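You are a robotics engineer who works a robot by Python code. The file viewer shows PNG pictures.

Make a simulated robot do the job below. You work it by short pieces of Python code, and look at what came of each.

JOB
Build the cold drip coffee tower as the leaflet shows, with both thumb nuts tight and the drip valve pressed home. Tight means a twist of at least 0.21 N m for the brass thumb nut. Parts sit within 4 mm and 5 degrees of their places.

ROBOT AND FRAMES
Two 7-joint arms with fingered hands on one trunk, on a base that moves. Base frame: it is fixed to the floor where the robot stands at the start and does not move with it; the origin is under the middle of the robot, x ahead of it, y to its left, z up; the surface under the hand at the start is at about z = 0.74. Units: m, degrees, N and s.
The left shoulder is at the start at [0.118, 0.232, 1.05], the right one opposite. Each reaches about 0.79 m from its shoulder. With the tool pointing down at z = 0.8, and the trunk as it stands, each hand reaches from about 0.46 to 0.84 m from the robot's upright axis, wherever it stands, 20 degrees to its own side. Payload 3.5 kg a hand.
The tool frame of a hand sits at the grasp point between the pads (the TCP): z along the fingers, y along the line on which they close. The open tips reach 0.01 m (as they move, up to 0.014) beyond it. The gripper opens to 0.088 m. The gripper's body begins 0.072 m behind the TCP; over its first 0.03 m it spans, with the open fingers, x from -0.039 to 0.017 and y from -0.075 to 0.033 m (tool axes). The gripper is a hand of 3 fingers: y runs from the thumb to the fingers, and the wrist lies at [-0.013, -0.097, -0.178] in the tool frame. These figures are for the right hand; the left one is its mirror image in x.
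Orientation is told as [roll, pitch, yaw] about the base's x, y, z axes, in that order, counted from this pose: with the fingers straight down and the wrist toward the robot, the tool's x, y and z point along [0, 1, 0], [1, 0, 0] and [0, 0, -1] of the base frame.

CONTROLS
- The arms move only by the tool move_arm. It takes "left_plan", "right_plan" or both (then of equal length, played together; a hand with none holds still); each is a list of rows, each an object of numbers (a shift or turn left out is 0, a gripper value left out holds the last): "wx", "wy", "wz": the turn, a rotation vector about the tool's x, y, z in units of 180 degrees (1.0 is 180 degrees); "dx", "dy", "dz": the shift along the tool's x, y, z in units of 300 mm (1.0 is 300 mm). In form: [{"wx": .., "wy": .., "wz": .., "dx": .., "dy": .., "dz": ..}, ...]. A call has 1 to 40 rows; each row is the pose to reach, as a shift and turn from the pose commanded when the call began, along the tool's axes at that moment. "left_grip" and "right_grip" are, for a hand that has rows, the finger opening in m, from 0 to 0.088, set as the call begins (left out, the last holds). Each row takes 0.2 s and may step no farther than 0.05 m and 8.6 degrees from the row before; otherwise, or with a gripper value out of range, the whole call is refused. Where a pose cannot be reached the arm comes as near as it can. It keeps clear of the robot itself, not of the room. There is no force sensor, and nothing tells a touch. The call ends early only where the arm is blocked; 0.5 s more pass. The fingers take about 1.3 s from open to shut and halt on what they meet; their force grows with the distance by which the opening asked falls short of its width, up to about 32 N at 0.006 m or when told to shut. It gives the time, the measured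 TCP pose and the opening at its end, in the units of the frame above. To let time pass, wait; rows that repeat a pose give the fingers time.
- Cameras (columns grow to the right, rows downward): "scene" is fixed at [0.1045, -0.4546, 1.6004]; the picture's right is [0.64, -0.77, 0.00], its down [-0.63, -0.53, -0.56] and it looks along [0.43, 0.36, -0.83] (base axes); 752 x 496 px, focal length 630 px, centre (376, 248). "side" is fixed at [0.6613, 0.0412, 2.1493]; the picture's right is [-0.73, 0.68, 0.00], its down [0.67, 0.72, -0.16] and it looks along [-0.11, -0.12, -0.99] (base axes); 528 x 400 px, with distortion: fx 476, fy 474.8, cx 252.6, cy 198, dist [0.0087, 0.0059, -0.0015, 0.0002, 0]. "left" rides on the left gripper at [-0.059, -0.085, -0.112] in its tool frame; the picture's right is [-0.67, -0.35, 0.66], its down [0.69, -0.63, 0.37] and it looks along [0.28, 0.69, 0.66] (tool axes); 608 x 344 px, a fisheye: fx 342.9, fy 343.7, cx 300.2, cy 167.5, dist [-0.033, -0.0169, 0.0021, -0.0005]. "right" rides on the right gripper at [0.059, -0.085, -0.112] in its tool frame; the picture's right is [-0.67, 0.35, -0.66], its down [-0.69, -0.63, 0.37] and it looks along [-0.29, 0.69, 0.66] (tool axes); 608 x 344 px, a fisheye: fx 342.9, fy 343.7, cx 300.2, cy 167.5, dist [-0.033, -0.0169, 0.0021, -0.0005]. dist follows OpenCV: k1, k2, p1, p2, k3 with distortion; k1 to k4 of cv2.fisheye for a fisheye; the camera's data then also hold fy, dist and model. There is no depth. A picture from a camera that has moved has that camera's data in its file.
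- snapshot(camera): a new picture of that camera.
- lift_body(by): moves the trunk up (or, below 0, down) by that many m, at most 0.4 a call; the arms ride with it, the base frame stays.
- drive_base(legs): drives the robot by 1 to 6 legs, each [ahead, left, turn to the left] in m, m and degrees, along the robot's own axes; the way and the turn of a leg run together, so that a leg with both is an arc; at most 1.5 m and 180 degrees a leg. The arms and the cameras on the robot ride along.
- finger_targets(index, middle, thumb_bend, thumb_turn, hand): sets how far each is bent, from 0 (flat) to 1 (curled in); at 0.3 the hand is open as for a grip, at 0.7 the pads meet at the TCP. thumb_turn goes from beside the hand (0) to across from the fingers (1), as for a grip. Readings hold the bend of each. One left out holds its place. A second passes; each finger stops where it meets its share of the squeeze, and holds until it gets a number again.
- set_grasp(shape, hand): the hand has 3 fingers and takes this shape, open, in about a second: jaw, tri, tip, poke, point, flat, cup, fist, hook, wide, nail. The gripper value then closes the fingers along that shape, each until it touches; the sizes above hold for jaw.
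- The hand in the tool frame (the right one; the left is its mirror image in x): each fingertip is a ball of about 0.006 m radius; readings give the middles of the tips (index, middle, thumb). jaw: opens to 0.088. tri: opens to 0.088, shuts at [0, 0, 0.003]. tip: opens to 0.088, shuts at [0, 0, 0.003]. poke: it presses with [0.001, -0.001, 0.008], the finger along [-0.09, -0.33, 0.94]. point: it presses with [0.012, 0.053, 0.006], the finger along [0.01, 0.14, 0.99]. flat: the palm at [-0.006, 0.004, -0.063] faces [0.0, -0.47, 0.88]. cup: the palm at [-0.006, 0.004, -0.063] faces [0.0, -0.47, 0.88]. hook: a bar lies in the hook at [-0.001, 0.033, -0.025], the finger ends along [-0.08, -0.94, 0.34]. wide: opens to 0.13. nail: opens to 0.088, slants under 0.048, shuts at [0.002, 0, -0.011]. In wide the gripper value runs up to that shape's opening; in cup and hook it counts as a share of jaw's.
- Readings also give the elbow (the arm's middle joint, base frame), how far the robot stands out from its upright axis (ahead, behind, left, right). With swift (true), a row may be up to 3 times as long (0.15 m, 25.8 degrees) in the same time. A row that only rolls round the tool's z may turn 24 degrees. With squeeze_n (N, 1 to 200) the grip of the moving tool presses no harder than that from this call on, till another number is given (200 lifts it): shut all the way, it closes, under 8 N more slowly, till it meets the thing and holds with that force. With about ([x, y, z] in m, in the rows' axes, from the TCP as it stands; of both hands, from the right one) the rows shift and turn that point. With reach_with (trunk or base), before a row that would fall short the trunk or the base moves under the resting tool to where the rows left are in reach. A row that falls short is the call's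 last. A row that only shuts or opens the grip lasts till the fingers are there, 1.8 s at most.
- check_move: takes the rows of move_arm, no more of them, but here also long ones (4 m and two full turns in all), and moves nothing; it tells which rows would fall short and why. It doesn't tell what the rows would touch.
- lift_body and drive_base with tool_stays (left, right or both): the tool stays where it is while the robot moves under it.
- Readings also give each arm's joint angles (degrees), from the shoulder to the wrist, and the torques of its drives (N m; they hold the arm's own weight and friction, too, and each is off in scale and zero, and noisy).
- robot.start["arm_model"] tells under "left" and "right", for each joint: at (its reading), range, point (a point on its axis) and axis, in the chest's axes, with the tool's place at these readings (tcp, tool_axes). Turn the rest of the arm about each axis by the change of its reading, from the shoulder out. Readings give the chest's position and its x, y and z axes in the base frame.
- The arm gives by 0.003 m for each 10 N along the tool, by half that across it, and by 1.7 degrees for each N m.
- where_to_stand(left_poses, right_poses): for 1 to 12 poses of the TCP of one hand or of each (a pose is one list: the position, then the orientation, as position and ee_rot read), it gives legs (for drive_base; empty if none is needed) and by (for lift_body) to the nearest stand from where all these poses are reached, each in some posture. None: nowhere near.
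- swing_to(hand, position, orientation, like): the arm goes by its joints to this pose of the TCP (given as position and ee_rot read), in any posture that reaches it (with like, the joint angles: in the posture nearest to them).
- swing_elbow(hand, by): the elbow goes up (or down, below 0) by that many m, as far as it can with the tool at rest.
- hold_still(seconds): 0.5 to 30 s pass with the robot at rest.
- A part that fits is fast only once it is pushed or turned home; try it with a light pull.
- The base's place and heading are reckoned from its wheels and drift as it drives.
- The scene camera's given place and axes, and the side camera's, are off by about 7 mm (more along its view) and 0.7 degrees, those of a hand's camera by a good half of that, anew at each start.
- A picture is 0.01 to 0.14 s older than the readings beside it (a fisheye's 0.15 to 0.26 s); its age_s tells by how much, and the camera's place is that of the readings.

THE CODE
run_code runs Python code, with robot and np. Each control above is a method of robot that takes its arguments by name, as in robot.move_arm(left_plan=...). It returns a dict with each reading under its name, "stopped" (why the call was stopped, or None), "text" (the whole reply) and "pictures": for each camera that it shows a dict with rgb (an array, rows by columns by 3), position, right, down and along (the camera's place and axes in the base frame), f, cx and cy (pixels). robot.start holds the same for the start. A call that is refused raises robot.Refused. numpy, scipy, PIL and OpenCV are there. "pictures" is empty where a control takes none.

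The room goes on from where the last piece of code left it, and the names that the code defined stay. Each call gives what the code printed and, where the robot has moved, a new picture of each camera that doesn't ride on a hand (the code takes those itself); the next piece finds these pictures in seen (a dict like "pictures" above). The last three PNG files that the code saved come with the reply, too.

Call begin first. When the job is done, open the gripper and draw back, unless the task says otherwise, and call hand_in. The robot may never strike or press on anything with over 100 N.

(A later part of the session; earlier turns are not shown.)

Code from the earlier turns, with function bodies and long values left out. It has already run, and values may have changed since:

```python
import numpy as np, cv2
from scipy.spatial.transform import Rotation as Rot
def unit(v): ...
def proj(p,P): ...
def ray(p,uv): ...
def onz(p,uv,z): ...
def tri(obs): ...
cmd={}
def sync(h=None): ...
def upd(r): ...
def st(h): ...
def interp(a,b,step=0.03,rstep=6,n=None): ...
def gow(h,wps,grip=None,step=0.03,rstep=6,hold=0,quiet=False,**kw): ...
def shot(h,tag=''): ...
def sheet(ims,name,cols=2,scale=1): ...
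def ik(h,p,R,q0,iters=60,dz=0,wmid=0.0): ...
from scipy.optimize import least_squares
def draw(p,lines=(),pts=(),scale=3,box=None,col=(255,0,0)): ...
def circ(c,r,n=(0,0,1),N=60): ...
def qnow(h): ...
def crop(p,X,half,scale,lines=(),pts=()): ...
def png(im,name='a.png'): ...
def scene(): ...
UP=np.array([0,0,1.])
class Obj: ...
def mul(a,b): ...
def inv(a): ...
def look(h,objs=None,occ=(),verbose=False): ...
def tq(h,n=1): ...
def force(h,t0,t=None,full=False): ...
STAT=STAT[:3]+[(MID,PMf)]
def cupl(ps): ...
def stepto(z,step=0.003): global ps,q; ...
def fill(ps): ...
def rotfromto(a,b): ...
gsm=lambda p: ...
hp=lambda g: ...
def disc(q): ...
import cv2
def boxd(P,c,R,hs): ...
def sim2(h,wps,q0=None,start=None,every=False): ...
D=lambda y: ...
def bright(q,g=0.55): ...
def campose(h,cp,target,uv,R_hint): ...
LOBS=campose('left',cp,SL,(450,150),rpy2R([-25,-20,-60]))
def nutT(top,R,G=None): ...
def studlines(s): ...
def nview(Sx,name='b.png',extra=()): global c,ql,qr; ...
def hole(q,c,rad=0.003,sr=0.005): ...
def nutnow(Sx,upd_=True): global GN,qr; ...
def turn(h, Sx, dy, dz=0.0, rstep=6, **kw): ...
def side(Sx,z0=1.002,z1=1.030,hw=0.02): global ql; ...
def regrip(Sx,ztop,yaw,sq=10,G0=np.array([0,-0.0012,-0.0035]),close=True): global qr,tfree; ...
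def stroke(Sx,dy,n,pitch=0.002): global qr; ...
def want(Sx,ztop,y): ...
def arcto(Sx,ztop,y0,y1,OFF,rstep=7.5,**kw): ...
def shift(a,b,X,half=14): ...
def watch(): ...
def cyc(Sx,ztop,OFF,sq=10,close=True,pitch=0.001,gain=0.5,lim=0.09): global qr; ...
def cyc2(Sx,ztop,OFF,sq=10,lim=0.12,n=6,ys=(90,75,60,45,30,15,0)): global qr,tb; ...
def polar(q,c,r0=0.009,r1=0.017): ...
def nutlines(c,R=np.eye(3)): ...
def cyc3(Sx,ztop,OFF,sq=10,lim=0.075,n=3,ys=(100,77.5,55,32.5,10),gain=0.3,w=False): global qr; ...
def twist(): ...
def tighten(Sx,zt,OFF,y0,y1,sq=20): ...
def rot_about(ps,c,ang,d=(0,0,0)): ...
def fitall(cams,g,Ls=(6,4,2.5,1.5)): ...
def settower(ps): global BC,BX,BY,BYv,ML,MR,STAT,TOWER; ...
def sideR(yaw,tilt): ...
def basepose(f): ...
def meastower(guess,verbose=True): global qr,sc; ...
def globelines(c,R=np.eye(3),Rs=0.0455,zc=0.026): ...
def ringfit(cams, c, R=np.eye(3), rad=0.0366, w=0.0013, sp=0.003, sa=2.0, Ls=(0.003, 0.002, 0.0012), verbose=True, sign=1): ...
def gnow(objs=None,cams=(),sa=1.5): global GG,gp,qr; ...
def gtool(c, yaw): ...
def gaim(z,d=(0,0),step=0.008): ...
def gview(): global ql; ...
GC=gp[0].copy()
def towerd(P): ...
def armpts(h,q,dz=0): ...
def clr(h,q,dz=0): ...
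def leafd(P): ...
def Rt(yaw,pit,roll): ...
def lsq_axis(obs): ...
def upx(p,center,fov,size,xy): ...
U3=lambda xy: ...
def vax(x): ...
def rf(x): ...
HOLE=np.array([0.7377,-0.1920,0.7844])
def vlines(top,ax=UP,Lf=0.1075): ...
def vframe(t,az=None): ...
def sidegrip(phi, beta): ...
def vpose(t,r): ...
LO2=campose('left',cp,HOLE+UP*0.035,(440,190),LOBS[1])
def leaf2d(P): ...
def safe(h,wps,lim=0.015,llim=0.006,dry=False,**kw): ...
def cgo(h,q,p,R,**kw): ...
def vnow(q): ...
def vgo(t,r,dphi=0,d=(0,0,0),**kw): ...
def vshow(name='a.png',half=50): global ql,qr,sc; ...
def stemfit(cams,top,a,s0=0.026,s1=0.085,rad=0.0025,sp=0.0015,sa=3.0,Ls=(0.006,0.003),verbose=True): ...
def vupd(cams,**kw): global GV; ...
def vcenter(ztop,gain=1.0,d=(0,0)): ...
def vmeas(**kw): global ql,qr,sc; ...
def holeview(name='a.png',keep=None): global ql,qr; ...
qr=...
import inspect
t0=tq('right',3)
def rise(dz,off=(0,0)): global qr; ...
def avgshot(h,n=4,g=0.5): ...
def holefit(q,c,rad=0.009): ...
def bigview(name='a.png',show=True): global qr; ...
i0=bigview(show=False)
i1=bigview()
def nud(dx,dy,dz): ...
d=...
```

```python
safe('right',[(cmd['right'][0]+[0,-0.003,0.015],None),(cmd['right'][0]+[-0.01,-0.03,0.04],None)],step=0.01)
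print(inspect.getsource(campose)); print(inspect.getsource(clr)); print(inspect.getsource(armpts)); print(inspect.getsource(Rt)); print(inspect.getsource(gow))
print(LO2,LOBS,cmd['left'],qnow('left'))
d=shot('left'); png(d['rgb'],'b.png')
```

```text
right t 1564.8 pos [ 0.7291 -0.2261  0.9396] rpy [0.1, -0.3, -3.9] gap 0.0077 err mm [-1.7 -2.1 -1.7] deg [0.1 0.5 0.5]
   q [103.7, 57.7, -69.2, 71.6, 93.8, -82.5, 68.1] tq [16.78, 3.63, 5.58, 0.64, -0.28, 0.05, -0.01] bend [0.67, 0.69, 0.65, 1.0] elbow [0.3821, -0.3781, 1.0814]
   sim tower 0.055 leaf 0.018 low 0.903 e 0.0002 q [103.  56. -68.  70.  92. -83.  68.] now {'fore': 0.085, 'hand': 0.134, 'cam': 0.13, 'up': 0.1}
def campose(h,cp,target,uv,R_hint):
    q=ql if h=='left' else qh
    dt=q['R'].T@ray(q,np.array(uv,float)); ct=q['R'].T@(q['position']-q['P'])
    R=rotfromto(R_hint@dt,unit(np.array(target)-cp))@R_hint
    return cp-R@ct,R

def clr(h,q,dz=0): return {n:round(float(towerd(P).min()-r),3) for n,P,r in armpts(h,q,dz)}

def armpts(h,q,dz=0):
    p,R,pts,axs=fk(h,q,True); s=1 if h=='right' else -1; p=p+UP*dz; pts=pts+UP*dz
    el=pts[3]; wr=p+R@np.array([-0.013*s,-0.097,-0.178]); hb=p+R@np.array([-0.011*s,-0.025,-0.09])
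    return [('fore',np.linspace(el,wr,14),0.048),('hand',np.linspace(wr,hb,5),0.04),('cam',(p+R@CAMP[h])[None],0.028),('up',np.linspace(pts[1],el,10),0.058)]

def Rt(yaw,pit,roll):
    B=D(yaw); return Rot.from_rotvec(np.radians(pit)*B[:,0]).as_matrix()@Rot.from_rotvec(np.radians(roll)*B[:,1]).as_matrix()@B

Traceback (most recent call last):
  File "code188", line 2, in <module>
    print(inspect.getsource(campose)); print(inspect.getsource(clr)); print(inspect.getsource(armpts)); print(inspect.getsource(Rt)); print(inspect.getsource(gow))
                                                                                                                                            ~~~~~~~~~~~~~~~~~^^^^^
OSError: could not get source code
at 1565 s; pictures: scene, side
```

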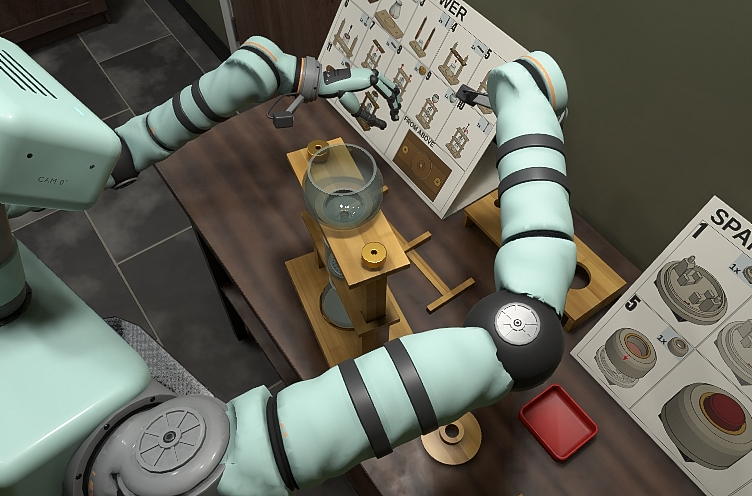

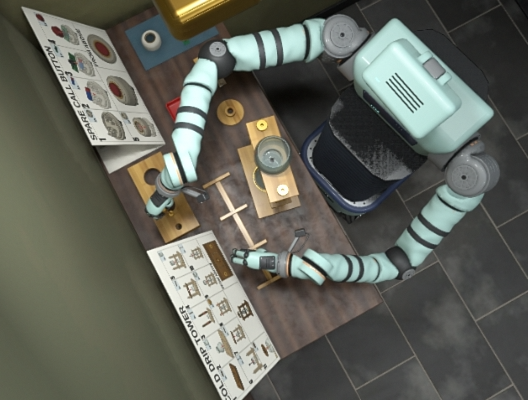

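```python
print(LO2,LOBS,cmd['left'],qnow('left'))
LT=(LOBS[0]+[0.025,-0.015,0.01],LOBS[1])
safe('left',[(LO2[0]+[-0.03,0.04,0.04],None),LT],dry=True)
safe('left',[(LO2[0]+[-0.03,0.04,0.04],None),LT])
ql=look('left',STAT); print(ql['position'],ql['along'],ql['right'],ql['down']); png(bright(ql,0.7)['rgb'],'b.png')
```

```text
(array([ 0.6598, -0.0157,  0.9194]), array([[ 0.6673,  0.691 ,  0.2779],
       [ 0.6918, -0.4369, -0.5749],
       [-0.2758,  0.5759, -0.7696]])) (array([0.4926, 0.0805, 1.0176]), array([[ 0.8384,  0.5436,  0.0402],
       [ 0.3578, -0.4931, -0.793 ],
       [-0.4113,  0.6792, -0.6079]])) (array([ 0.6598, -0.0157,  0.9194]), array([[ 0.6673,  0.691 ,  0.2779],
       [ 0.6918, -0.4369, -0.5749],
       [-0.2758,  0.5759, -0.7696]])) [ 63.7  25.4 -20.   94.2  65.3 -58.2  28.4]
   sim tower 0.060 leaf 0.098 low 0.904 e 0.0001 q [ 54.  41.  -4. 117. 107. -64.  26.]
left t 1567.5 pos [0.5173 0.0681 1.0265] rpy [-34.1, -42.8, -42.0] gap 0.0105 err mm [-0.3  2.6 -1.1] deg [-0.  -0.   0.2]
   q [54.0, 42.9, -4.2, 118.2, 106.4, -62.7, 26.3] tq [12.35, 4.25, 2.52, 0.76, 0.12, 0.82, -0.01] bend [0.66, 0.66, 0.66, 1.0] elbow [0.3146, 0.4018, 0.8653]
   sim tower 0.060 leaf 0.098 low 0.904 e 0.0001 q [ 54.  41.  -4. 117. 107. -64.  26.] now {'fore': 0.232, 'hand': 0.143, 'cam': 0.175, 'up': 0.353}
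[0.424  0.1688 1.0594] [ 0.6452 -0.7616 -0.0601] [-0.7267 -0.5876 -0.3558] [ 0.2357  0.2732 -0.9326]
at 1568 s; pictures: scene, side, b.png
```

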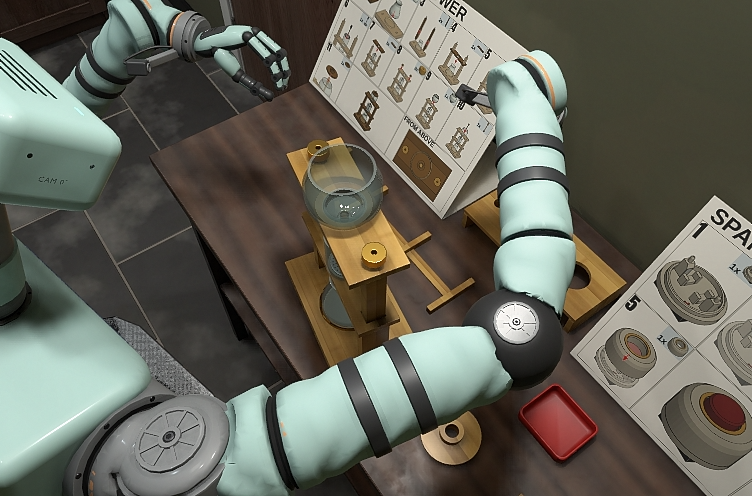

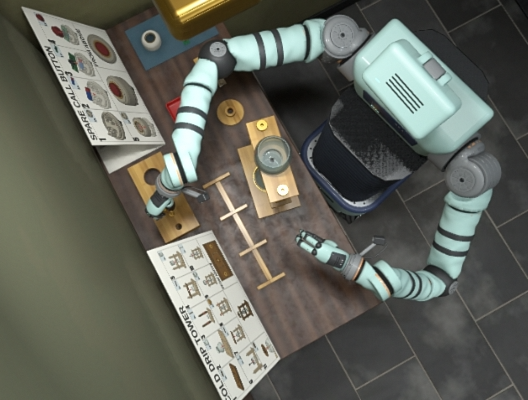

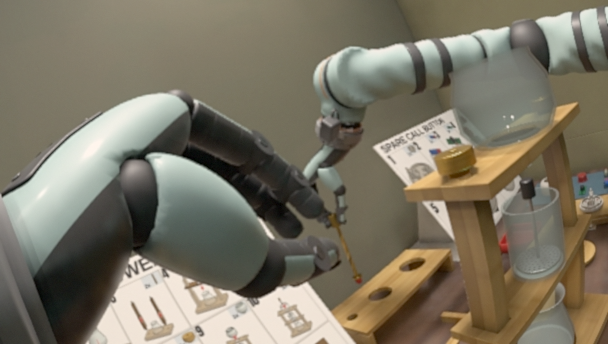

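```python
Ru=Rot.from_rotvec([np.radians(-45),0,0]).as_matrix()@LT[1]
pu=LT[0]+[0.0,0.03,0.12]
safe('left',[(pu,Ru)],dry=True)
safe('left',[(pu,Ru)])
qu=look('left'); print(qu['position'],qu['along']); png(cv2.resize(bright(qu,0.7)['rgb'],None,fx=2,fy=2,interpolation=cv2.INTER_CUBIC),'b.png')
```

```text
sim tower 0.176 leaf 0.285 low 1.010 e 0.0000 q [ 51.  20.   8. 117. 107. -40.  18.]
left t 1570.1 pos [0.5161 0.098  1.1444] rpy [-103.7, -56.0, 13.9] gap 0.0105 err mm [-1.5  2.5 -3.2] deg [-0.1 -0.   0.2]
   q [50.6, 20.3, 8.8, 118.8, 106.2, -40.2, 19.3] tq [13.15, 2.71, 0.69, 0.74, 0.16, 0.51, -0.02] bend [0.66, 0.66, 0.66, 1.0] elbow [0.3052, 0.309, 0.802]
   sim tower 0.176 leaf 0.285 low 1.010 e 0.0000 q [ 51.  20.   8. 117. 107. -40.  18.] now {'fore': 0.227, 'hand': 0.185, 'cam': 0.206, 'up': 0.296}
[0.4236 0.1919 1.0962] [ 0.6412 -0.5821  0.5001]
at 1571 s; pictures: scene, side, b.png
```

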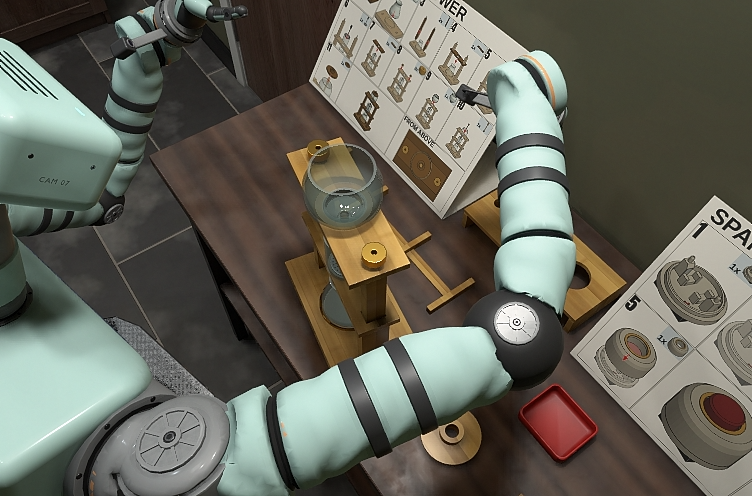

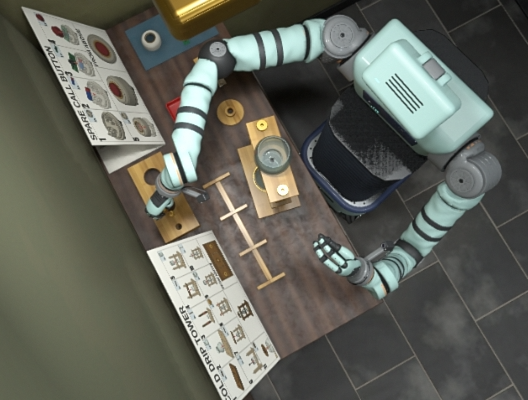

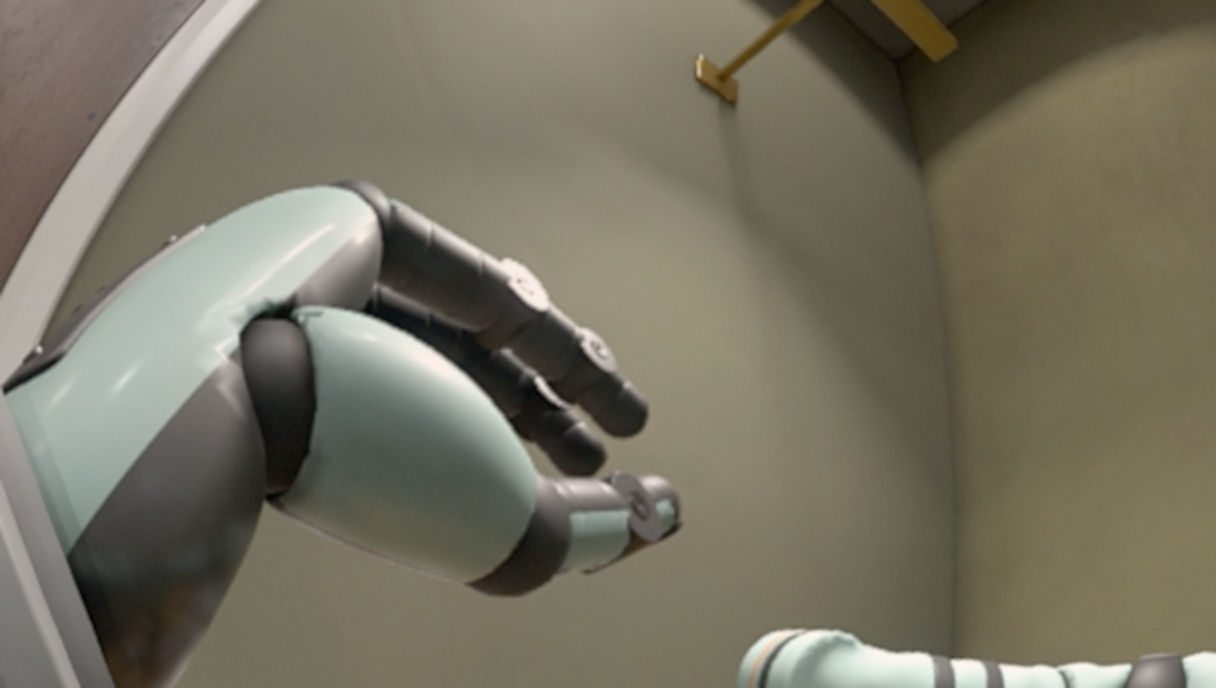

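```python
r=ray(qu,np.array([717/2,80/2.])); print('bracket',qu['position']+r*(0.82-qu['position'][0])/r[0])
r=ray(qu,np.array([945/2,55/2.])); print('lamp end ray',r,[qu['position']+r*(z-qu['position'][2])/r[2] for z in (1.6,1.8,2.0)])
safe('left',[LT])
print(qnow('right'),cmd['right'])
for dz in (0,0.06,0.12,0.18):
  for yaw in (-4,10,20,30,45):
    out=[]
    q=np.array(qnow('right'),float); cur=(cmd['right'][0]-UP*dz*0,cmd['right'][1])
    for p,R in [(np.array([0.60,-0.22,1.20])-UP*dz,D(yaw)),(np.r_[GC[:2],1.20]-UP*dz,D(yaw)),(np.r_[GC[:2],1.087]-UP*dz,D(yaw))]:
        for pp_,RR in interp(cur,(p,R),0.015,4): q,e=ik('right',pp_,RR,q)
        cur=(p,R); out.append((round(e,4),q.round().tolist(),clr('right',q,dz)))
    print(dz,yaw,out[1],out[2])
```

```text
bracket [ 0.82   -0.3043  1.9253]
lamp end ray [ 0.0684 -0.5972  0.7992] [array([ 0.4667, -0.1845,  1.6   ]), array([ 0.4838, -0.3339,  1.8   ]), array([ 0.5009, -0.4833,  2.    ])]
left t 1572.6 pos [0.5167 0.0663 1.0268] rpy [-34.0, -42.9, -42.1] gap 0.0105 err mm [-0.9  0.8 -0.8] deg [-0.  -0.1  0.2]
   q [53.7, 42.7, -4.1, 118.1, 106.6, -62.8, 25.8] tq [13.37, 4.51, 2.25, 0.64, 0.06, 0.91, -0.02] bend [0.66, 0.66, 0.66, 1.0] elbow [0.3147, 0.4007, 0.8636]
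   sim tower 0.171 leaf 0.279 low 1.001 e 0.0000 q [ 55.  42.  -5. 117. 107. -63.  26.] now {'fore': 0.233, 'hand': 0.143, 'cam': 0.175, 'up': 0.353}
[103.8  57.6 -69.2  71.5  93.9 -82.7  68. ] (array([ 0.7308, -0.224 ,  0.9413]), array([[ 0.0764,  0.997 ,  0.0134],
       [ 0.9971, -0.0764,  0.    ],
       [ 0.0011,  0.0134, -0.9999]]))
0 -4 (np.float64(0.0), [153.0, 69.0, -77.0, 103.0, 149.0, -126.0, 116.0], {'fore': 0.237, 'hand': 0.177, 'cam': 0.218, 'up': 0.182}) (np.float64(0.0), [140.0, 73.0, -76.0, 124.0, 134.0, -113.0, 122.0], {'fore': 0.151, 'hand': 0.064, 'cam': 0.112, 'up': 0.171})
0 10 (np.float64(0.0), [146.0, 71.0, -70.0, 104.0, 146.0, -120.0, 100.0], {'fore': 0.234, 'hand': 0.177, 'cam': 0.218, 'up': 0.177}) (np.float64(0.0), [133.0, 77.0, -69.0, 124.0, 131.0, -106.0, 104.0], {'fore': 0.15, 'hand': 0.064, 'cam': 0.112, 'up': 0.169})
0 20 (np.float64(0.0), [142.0, 73.0, -65.0, 103.0, 146.0, -116.0, 88.0], {'fore': 0.233, 'hand': 0.177, 'cam': 0.218, 'up': 0.174}) (np.float64(0.0), [128.0, 79.0, -64.0, 124.0, 130.0, -101.0, 91.0], {'fore': 0.15, 'hand': 0.064, 'cam': 0.112, 'up': 0.168})
0 30 (np.float64(0.0), [138.0, 73.0, -61.0, 102.0, 147.0, -113.0, 76.0], {'fore': 0.231, 'hand': 0.177, 'cam': 0.219, 'up': 0.171}) (np.float64(0.0), [123.0, 80.0, -59.0, 123.0, 131.0, -96.0, 77.0], {'fore': 0.15, 'hand': 0.064, 'cam': 0.112, 'up': 0.167})
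0 45 (np.float64(0.0), [133.0, 73.0, -56.0, 99.0, 150.0, -110.0, 59.0], {'fore': 0.227, 'hand': 0.177, 'cam': 0.219, 'up': 0.167}) (np.float64(0.0), [116.0, 80.0, -53.0, 120.0, 135.0, -92.0, 57.0], {'fore': 0.15, 'hand': 0.064, 'cam': 0.112, 'up': 0.165})
0.06 -4 (np.float64(0.0), [145.0, 72.0, -75.0, 115.0, 142.0, -120.0, 120.0], {'fore': 0.25, 'hand': 0.177, 'cam': 0.218, 'up': 0.204}) (np.float64(0.0), [132.0, 73.0, -76.0, 132.0, 124.0, -109.0, 127.0], {'fore': 0.152, 'hand': 0.064, 'cam': 0.112, 'up': 0.193})
0.06 10 (np.float64(0.0), [139.0, 75.0, -68.0, 115.0, 139.0, -113.0, 102.0], {'fore': 0.248, 'hand': 0.177, 'cam': 0.218, 'up': 0.201}) (np.float64(0.0), [125.0, 77.0, -69.0, 132.0, 120.0, -101.0, 108.0], {'fore': 0.152, 'hand': 0.064, 'cam': 0.112, 'up': 0.191})
0.06 20 (np.float64(0.0), [134.0, 76.0, -63.0, 115.0, 138.0, -108.0, 89.0], {'fore': 0.247, 'hand': 0.177, 'cam': 0.218, 'up': 0.199}) (np.float64(0.0), [120.0, 79.0, -64.0, 132.0, 119.0, -95.0, 93.0], {'fore': 0.152, 'hand': 0.064, 'cam': 0.112, 'up': 0.191})
0.06 30 (np.float64(0.0), [130.0, 77.0, -59.0, 114.0, 139.0, -104.0, 77.0], {'fore': 0.246, 'hand': 0.177, 'cam': 0.219, 'up': 0.196}) (np.float64(0.0), [115.0, 81.0, -60.0, 131.0, 120.0, -89.0, 78.0], {'fore': 0.152, 'hand': 0.064, 'cam': 0.112, 'up': 0.19})
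0.06 45 (np.float64(0.0), [124.0, 77.0, -54.0, 111.0, 143.0, -100.0, 58.0], {'fore': 0.243, 'hand': 0.177, 'cam': 0.219, 'up': 0.193}) (np.float64(0.0), [108.0, 82.0, -54.0, 128.0, 125.0, -84.0, 57.0], {'fore': 0.152, 'hand': 0.064, 'cam': 0.112, 'up': 0.188})
0.12 -4 (np.float64(0.0), [138.0, 73.0, -74.0, 125.0, 133.0, -114.0, 124.0], {'fore': 0.259, 'hand': 0.177, 'cam': 0.218, 'up': 0.234}) (np.float64(0.0), [124.0, 72.0, -78.0, 138.0, 113.0, -106.0, 132.0], {'fore': 0.152, 'hand': 0.064, 'cam': 0.112, 'up': 0.22})
0.12 10 (np.float64(0.0), [131.0, 77.0, -67.0, 125.0, 130.0, -106.0, 105.0], {'fore': 0.258, 'hand': 0.177, 'cam': 0.218, 'up': 0.231}) (np.float64(0.0), [116.0, 76.0, -71.0, 139.0, 108.0, -97.0, 112.0], {'fore': 0.152, 'hand': 0.064, 'cam': 0.112, 'up': 0.219})
0.12 20 (np.float64(0.0), [126.0, 78.0, -63.0, 125.0, 129.0, -101.0, 91.0], {'fore': 0.257, 'hand': 0.177, 'cam': 0.218, 'up': 0.229}) (np.float64(0.0), [111.0, 79.0, -66.0, 138.0, 107.0, -90.0, 97.0], {'fore': 0.152, 'hand': 0.064, 'cam': 0.112, 'up': 0.219})
0.12 30 (np.float64(0.0), [122.0, 80.0, -59.0, 124.0, 130.0, -96.0, 77.0], {'fore': 0.256, 'hand': 0.177, 'cam': 0.219, 'up': 0.227}) (np.float64(0.0), [106.0, 81.0, -62.0, 137.0, 108.0, -84.0, 81.0], {'fore': 0.152, 'hand': 0.064, 'cam': 0.112, 'up': 0.218})
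0.12 45 (np.float64(0.0), [116.0, 80.0, -54.0, 121.0, 134.0, -91.0, 57.0], {'fore': 0.255, 'hand': 0.177, 'cam': 0.219, 'up': 0.224}) (np.float64(0.0), [100.0, 82.0, -56.0, 134.0, 113.0, -76.0, 57.0], {'fore': 0.152, 'hand': 0.064, 'cam': 0.112, 'up': 0.217})
0.18 -4 (np.float64(0.0), [130.0, 73.0, -74.0, 133.0, 123.0, -110.0, 128.0], {'fore': 0.262, 'hand': 0.177, 'cam': 0.218, 'up': 0.268}) (np.float64(0.0), [115.0, 69.0, -81.0, 141.0, 101.0, -106.0, 138.0], {'fore': 0.152, 'hand': 0.064, 'cam': 0.112, 'up': 0.251})
0.18 10 (np.float64(0.0), [123.0, 77.0, -68.0, 133.0, 119.0, -101.0, 108.0], {'fore': 0.262, 'hand': 0.177, 'cam': 0.218, 'up': 0.266}) (np.float64(0.0), [107.0, 74.0, -74.0, 142.0, 95.0, -96.0, 116.0], {'fore': 0.152, 'hand': 0.064, 'cam': 0.112, 'up': 0.25})
0.18 20 (np.float64(0.0), [118.0, 79.0, -63.0, 133.0, 118.0, -95.0, 94.0], {'fore': 0.262, 'hand': 0.177, 'cam': 0.218, 'up': 0.264}) (np.float64(0.0), [102.0, 77.0, -69.0, 142.0, 93.0, -88.0, 100.0], {'fore': 0.152, 'hand': 0.064, 'cam': 0.112, 'up': 0.25})
0.18 30 (np.float64(0.0), [114.0, 81.0, -60.0, 132.0, 119.0, -89.0, 79.0], {'fore': 0.261, 'hand': 0.177, 'cam': 0.219, 'up': 0.263}) (np.float64(0.0), [97.0, 79.0, -65.0, 140.0, 93.0, -80.0, 84.0], {'fore': 0.152, 'hand': 0.064, 'cam': 0.112, 'up': 0.25})
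0.18 45 (np.float64(0.0), [107.0, 82.0, -54.0, 128.0, 124.0, -83.0, 57.0], {'fore': 0.261, 'hand': 0.177, 'cam': 0.219, 'up': 0.261}) (np.float64(0.0), [91.0, 81.0, -59.0, 137.0, 99.0, -71.0, 59.0], {'fore': 0.152, 'hand': 0.064, 'cam': 0.112, 'up': 0.25})
at 1573 s; pictures: scene, side
```

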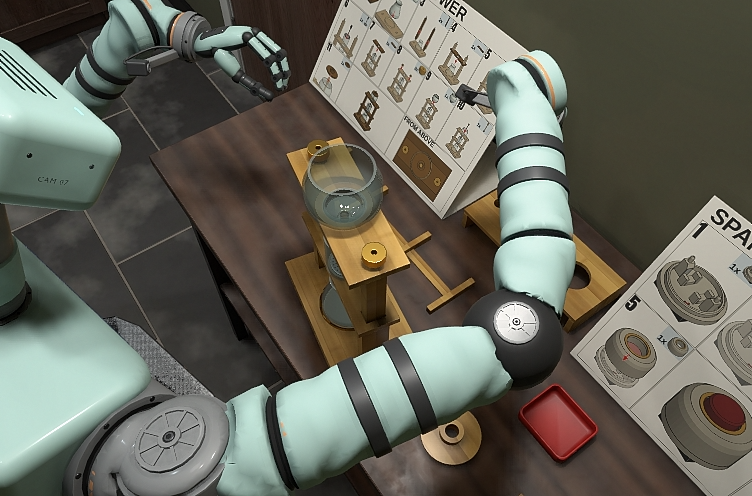

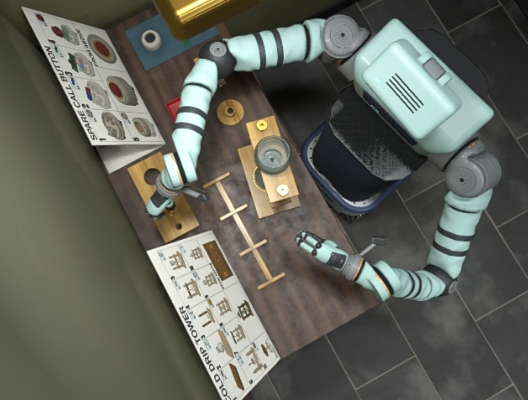

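```python
print([ (j['range']) for j in robot.start['arm_model']['right']['joints']] if 'joints' in robot.start['arm_model']['right'] else robot.start['arm_model']['right'].keys())
safe('right',[(np.array([0.69,-0.26,0.99]),D(5))],step=0.015)
r=upd(robot.lift_body(by=0.12,tool_stays='left')); sync(); st('right'); st('left')
qr=look('right'); print(qr['P'],qr['tips'])
```

```text
dict_keys(['at', 'range', 'point', 'axis', 'slides', 'tcp', 'tool_axes'])
right t 1574.1 pos [ 0.6894 -0.2586  0.9889] rpy [0.3, 0.0, 5.2] gap 0.0077 err mm [-0.6  1.4 -1.1] deg [0.3 0.  0.2]
   q [103.9, 68.2, -64.1, 79.8, 103.6, -85.4, 57.2] tq [14.73, 4.1, 5.32, 0.07, -0.19, 0.09, -0.03] bend [0.67, 0.69, 0.65, 1.0] elbow [0.3509, -0.4226, 1.0973]
   sim tower 0.091 leaf 0.055 low 0.946 e 0.0000 q [104.  68. -65.  78. 104. -85.  56.] now {'fore': 0.128, 'hand': 0.155, 'cam': 0.104, 'up': 0.131}
right t 1576.6 pos [ 0.6897 -0.2597  1.1079] rpy [0.1, 0.1, 5.0] gap 0.0077 err mm [0. 0. 0.] deg [0. 0. 0.]
   q [88.6, 51.8, -49.7, 61.0, 94.7, -89.3, 47.4] tq [16.66, 4.81, 5.07, 1.78, -0.12, 0.1, -0.03] bend [0.67, 0.69, 0.65, 1.0] elbow [0.3323, -0.3808, 1.1966]
left t 1576.6 pos [0.5171 0.0669 1.0255] rpy [-34.1, -42.9, -42.0] gap 0.0105 err mm [0. 0. 0.] deg [0. 0. 0.]
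   q [34.9, 27.6, -7.8, 101.6, 110.1, -63.8, -4.2] tq [13.42, 3.92, 2.12, 2.46, 0.33, 0.77, 0.06] bend [0.66, 0.66, 0.66, 1.0] elbow [0.2279, 0.3531, 0.9355]
[ 0.6896 -0.2604  1.1084] [[ 0.0077  0.0092  0.0024]
 [-0.0083  0.0067  0.0023]
 [-0.0004 -0.011   0.0024]]
at 1577 s; pictures: scene, side
```

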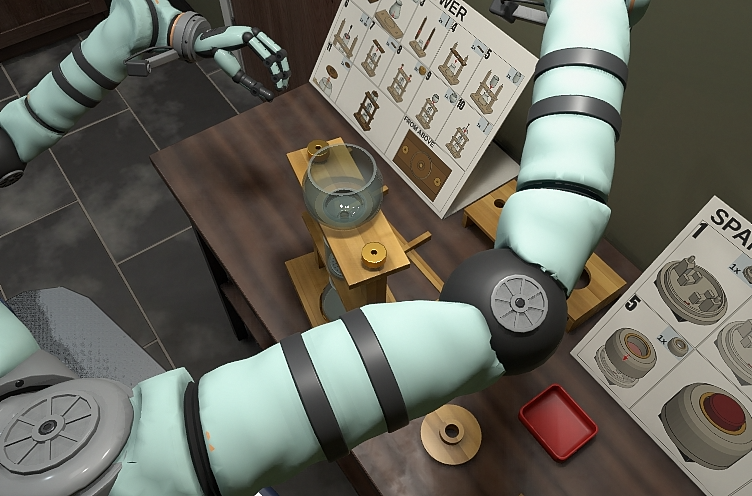

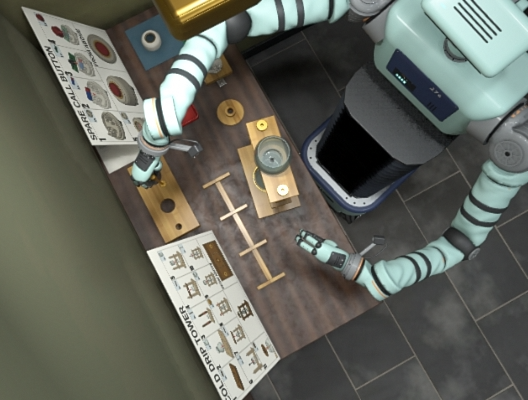

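```python
print(robot.start['arm_model']['right']['range'])
W=[(np.array([0.62,-0.22,1.215]),D(20)),(np.r_[GC[:2],1.212],D(35))]
safe('right',W,dry=True)
safe('right',W,step=0.015,rstep=3)
qr=look('right',STAT); ql=look('left',STAT)
c_,F=vnow(qr); print(c_,F[:,2],qr['tips'])
L=vlines(c_,F[:,2],0.1067)+[circ(GC,0.0365)]
sheet([cv2.resize(draw(bright(qr,0.7),L),None,fx=1,fy=1) if False else crop(bright(qr,0.7),GC,100,3,lines=L),crop(bright(ql,0.7),GC,100,3,lines=L)],'a.png',cols=2)
```

```text
[[-66.0, 170.0], [-23.0, 147.0], [-147.0, 147.0], [2.0, 144.0], [-164.0, 164.0], [-164.0, 164.0], [-172.0, 172.0]]
   sim tower 0.174 leaf 0.154 low 1.115 e 0.0001 q [  97.   68.  -45.  113.  126. -103.   69.]
right t 1582.1 pos [ 0.4445 -0.1246  1.2127] rpy [0.0, 0.1, 35.2] gap 0.0072 err mm [ 0.8 -1.5  0.7] deg [-0.1  0.1  0.2]
   q [98.3, 68.2, -44.6, 113.0, 127.5, -103.5, 69.0] tq [11.18, 2.5, 5.03, -0.4, -0.37, 0.12, 0.0] bend [0.67, 0.69, 0.65, 1.0] elbow [0.2812, -0.4305, 1.2599]
   sim tower 0.174 leaf 0.154 low 1.115 e 0.0001 q [  97.   68.  -45.  113.  126. -103.   69.] now {'fore': 0.26, 'hand': 0.193, 'cam': 0.235, 'up': 0.252}
[ 0.4424 -0.1221  1.2203] [0.0047 0.0048 1.    ] [[ 0.0078  0.01    0.0042]
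 [-0.0083  0.0067  0.0023]
 [-0.0004 -0.011   0.0024]]
at 1583 s; pictures: scene, side, a.png
```

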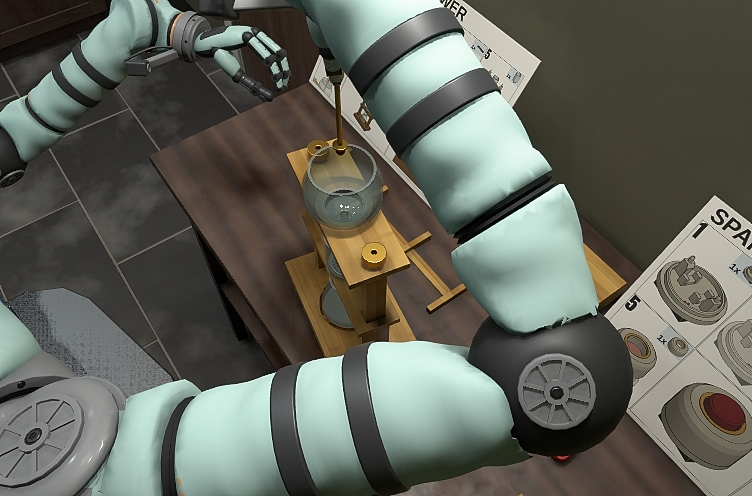

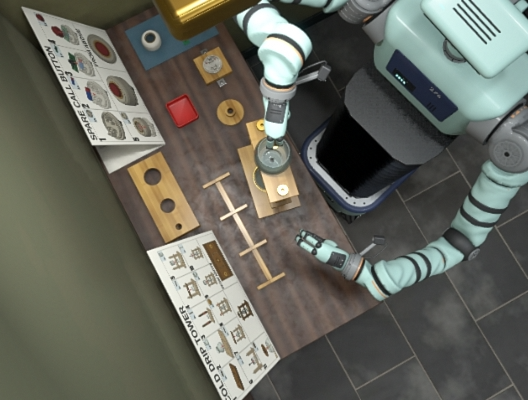

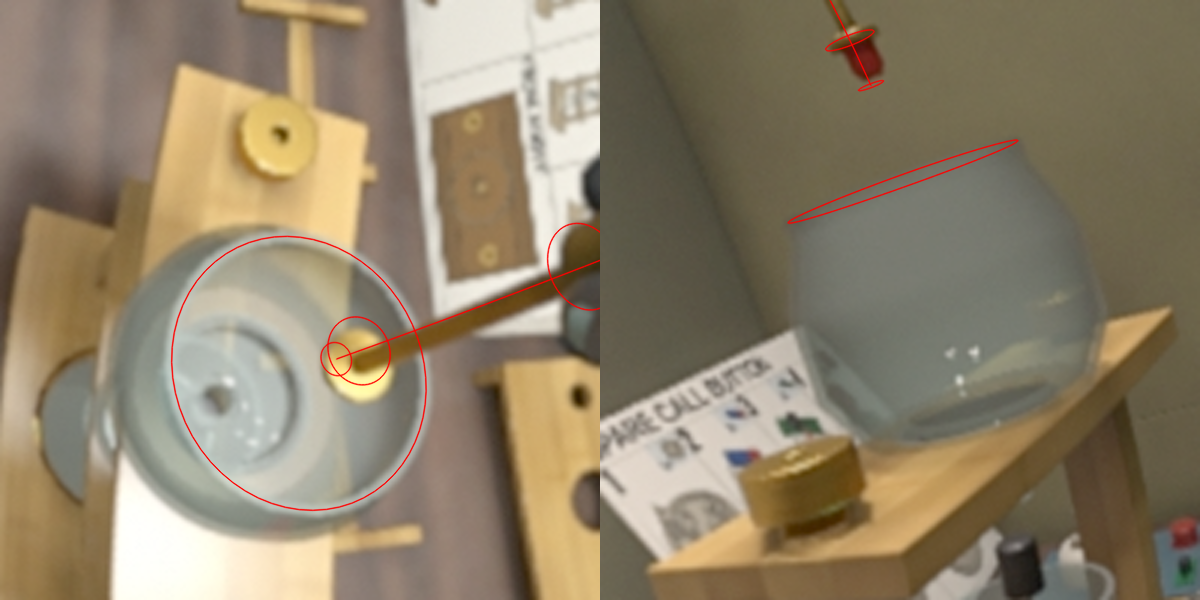

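```python
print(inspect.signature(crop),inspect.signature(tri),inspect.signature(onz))
fl=c_-F[:,2]*0.1067
NZ=np.r_[GC[:2],0.99]
ax=[np.array([np.r_[GC[:2],z]+[0.001,0,0],np.r_[GC[:2],z]-[0.001,0,0]]) for z in (0.9775,0.985,0.99,0.995,1.0)]
sheet([crop(qr,fl,25,12),crop(bright(ql,0.7),fl,25,12),crop(qr,NZ,25,12,lines=[circ(NZ,0.005),circ(NZ-UP*0.0125,0.005)])],'a.png',cols=3)
print(proj(qr,fl),proj(ql,fl),proj(qr,NZ))
sc=scene(); print(proj(sc,fl),proj(sc,NZ)); sheet([crop(sc,fl,25,12),crop(sc,NZ,25,12,lines=[circ(NZ,0.005)])],'b.png',cols=2)
```

```text
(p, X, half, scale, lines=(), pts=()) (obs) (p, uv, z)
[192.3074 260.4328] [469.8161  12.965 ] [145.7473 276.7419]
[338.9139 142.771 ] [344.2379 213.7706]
at 1583 s; pictures: a.png, b.png
```

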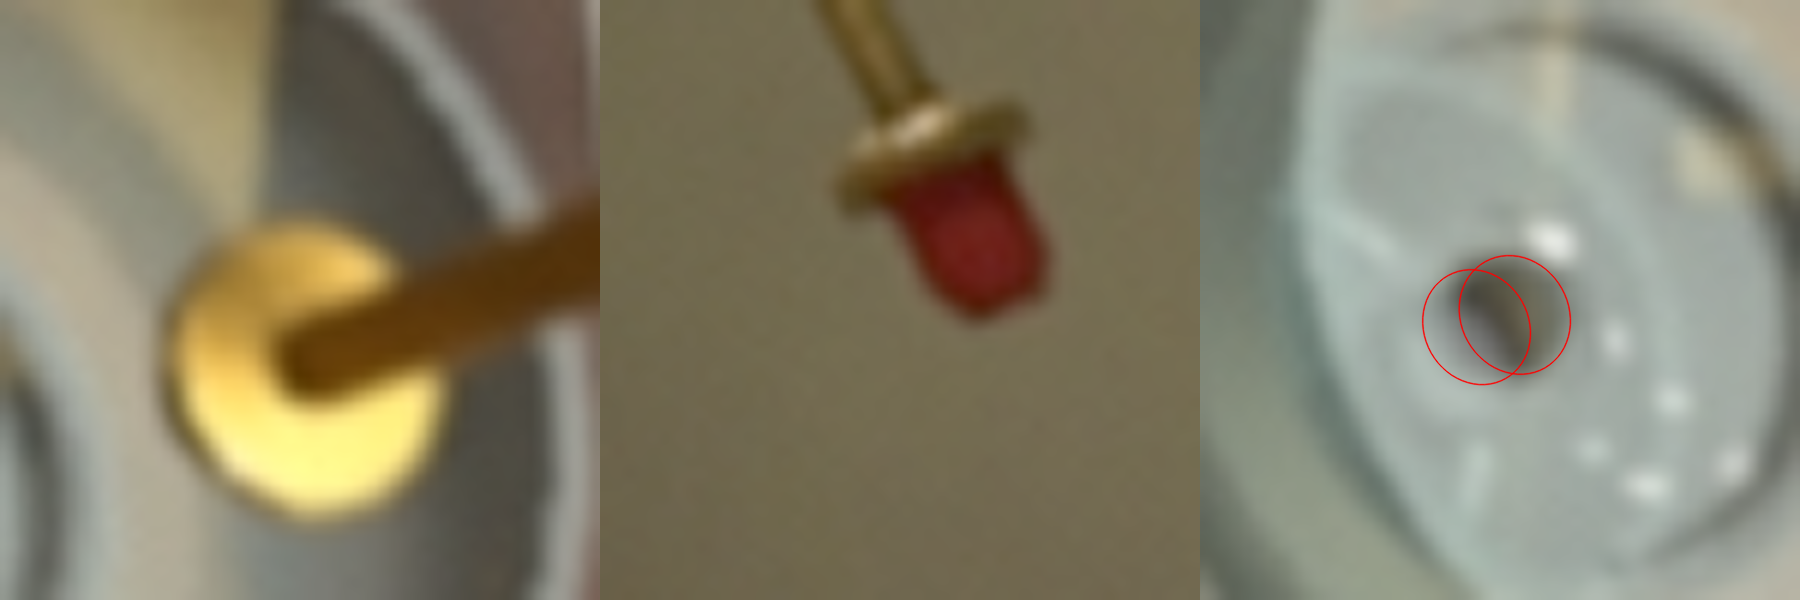

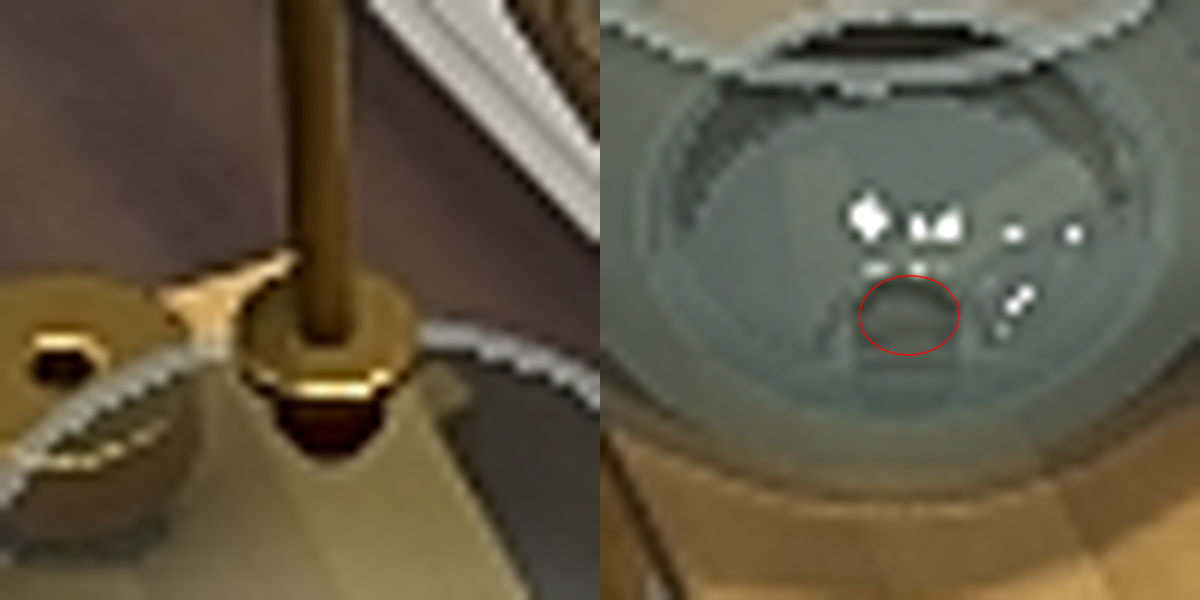

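```python
o=tri([(qr,(192.3,265.3)),(ql,(471.0,11.7)),(sc,(339.8,143.75))]); print(o)
o2=tri([(qr,(192.3,265.3)),(ql,(471.0,11.7))]); print(o2, fl)
tp,aa=stemfit([qr,sc],c_,F[:,2])
sheet([crop(bright(qr,0.6),c_-UP*0.012,40,8,lines=vlines(c_,F[:,2],0.1067)),crop(bright(sc,0.6),c_-UP*0.06,55,6,lines=vlines(c_,F[:,2],0.1067))],'a.png',cols=2)
```

```text
(array([ 0.4404, -0.1255,  1.1149]), [array([ 0.3, -0.5]), array([ 0.1, -0.2]), array([0.2, 0.3])])
(array([ 0.4404, -0.1257,  1.1147]), [array([ 0.3, -0.1]), array([0.3, 0. ])]) [ 0.4419 -0.1226  1.1136]
stem n [30, 30] med 0.21 dtop [-0.1 -0.7  0. ] axis deg [1.9 1.4] was [0.3 0.3]
at 1583 s; pictures: a.png
```

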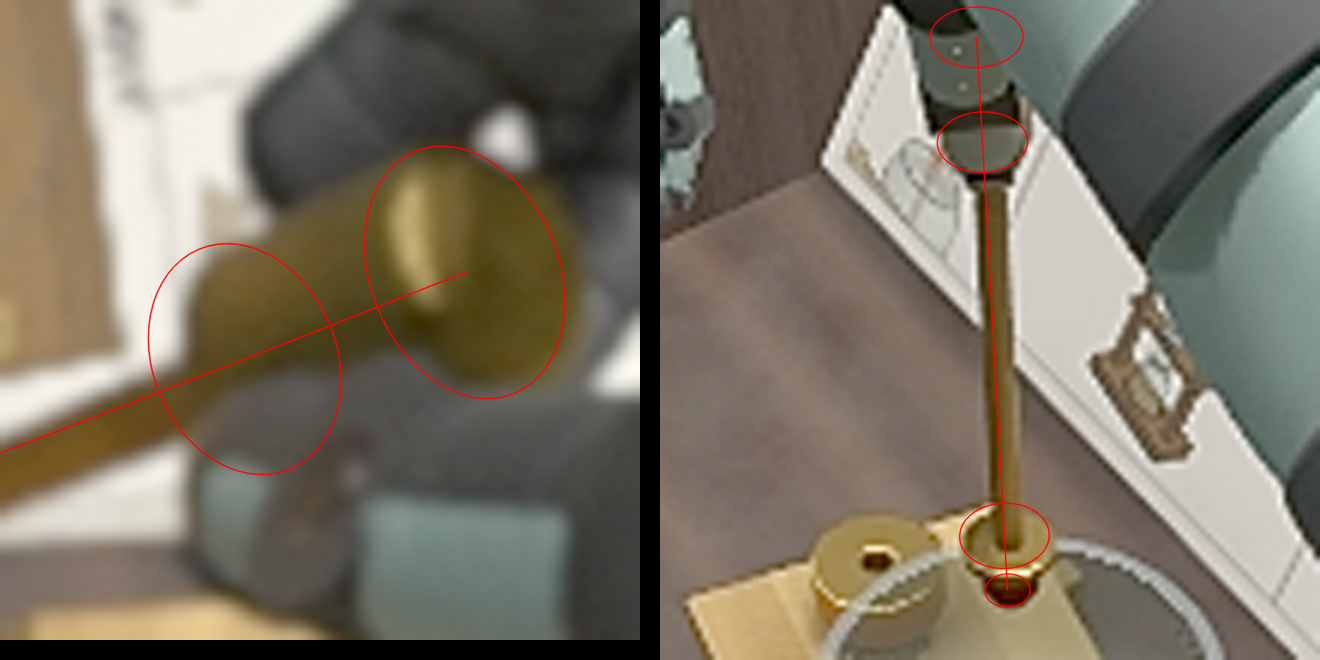

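```python
fl=np.array([0.4404,-0.1255,1.1149]); top=np.array([0.4426,-0.1227,1.2210]); aa=unit(top-fl)
GV=mul(inv((top,rotfromto(F[:,2],aa)@F)),(qr['P'],qr['R']))
def vgo(z,off=(0,0),**kw):
    c_,F=vnow(qr); F2=rotfromto(F[:,2],UP)@F
    p,R=mul((np.array([GC[0]+off[0],GC[1]+off[1],z]),F2),GV)
    return cgo('right',qr,p,R,**kw)
def vshow(name='a.png'):
    global qr,ql,sc
    qr=look('right',STAT); ql=look('left',STAT); sc=scene()
    c_,F=vnow(qr); a=F[:,2]; fl=c_-a*0.1062
    print('top',c_.round(4),'rel',((c_-GC)[:2]*1000).round(1),'flange rel',((fl-NZ)*1000).round(1),'tips',(qr['tips']*1000).round(1).tolist())
    L=[circ(fl,0.008,a),circ(fl-a*0.0135,0.0035,a),circ(NZ,0.005)]
    m=(fl+NZ)/2
    sheet([crop(qr,m,25,12),crop(bright(ql,0.7),m,25,12),crop(sc,m,25,12),crop(qr,m,25,12,lines=L),crop(bright(ql,0.7),m,25,12,lines=L),crop(sc,m,25,12,lines=L)],name,cols=3)
vgo(1.17,step=0.01,quiet=True); qr=look('right',STAT)
vgo(1.120,step=0.008,quiet=True); t0=tq('right',3)
vshow()
```

```text
sim tower 0.179 leaf 0.360 low 1.155 e 0.0000 q [ 88.  69. -43. 120. 117. -96.  68.] now {'fore': 0.222, 'hand': 0.142, 'cam': 0.186, 'up': 0.247}
   sim tower 0.130 leaf 0.333 low 1.104 e 0.0000 q [ 81.  69. -44. 124. 108. -91.  68.] now {'fore': 0.174, 'hand': 0.089, 'cam': 0.135, 'up': 0.237}
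top [ 0.4438 -0.1223  1.1185] rel [0.1 0.8] flange rel [ 0.6  0.5 22.3] tips [[8.2, 8.8, 2.2], [-8.3, 6.7, 2.3], [-0.4, -11.0, 2.4]]
at 1589 s; pictures: scene, side, a.png
```

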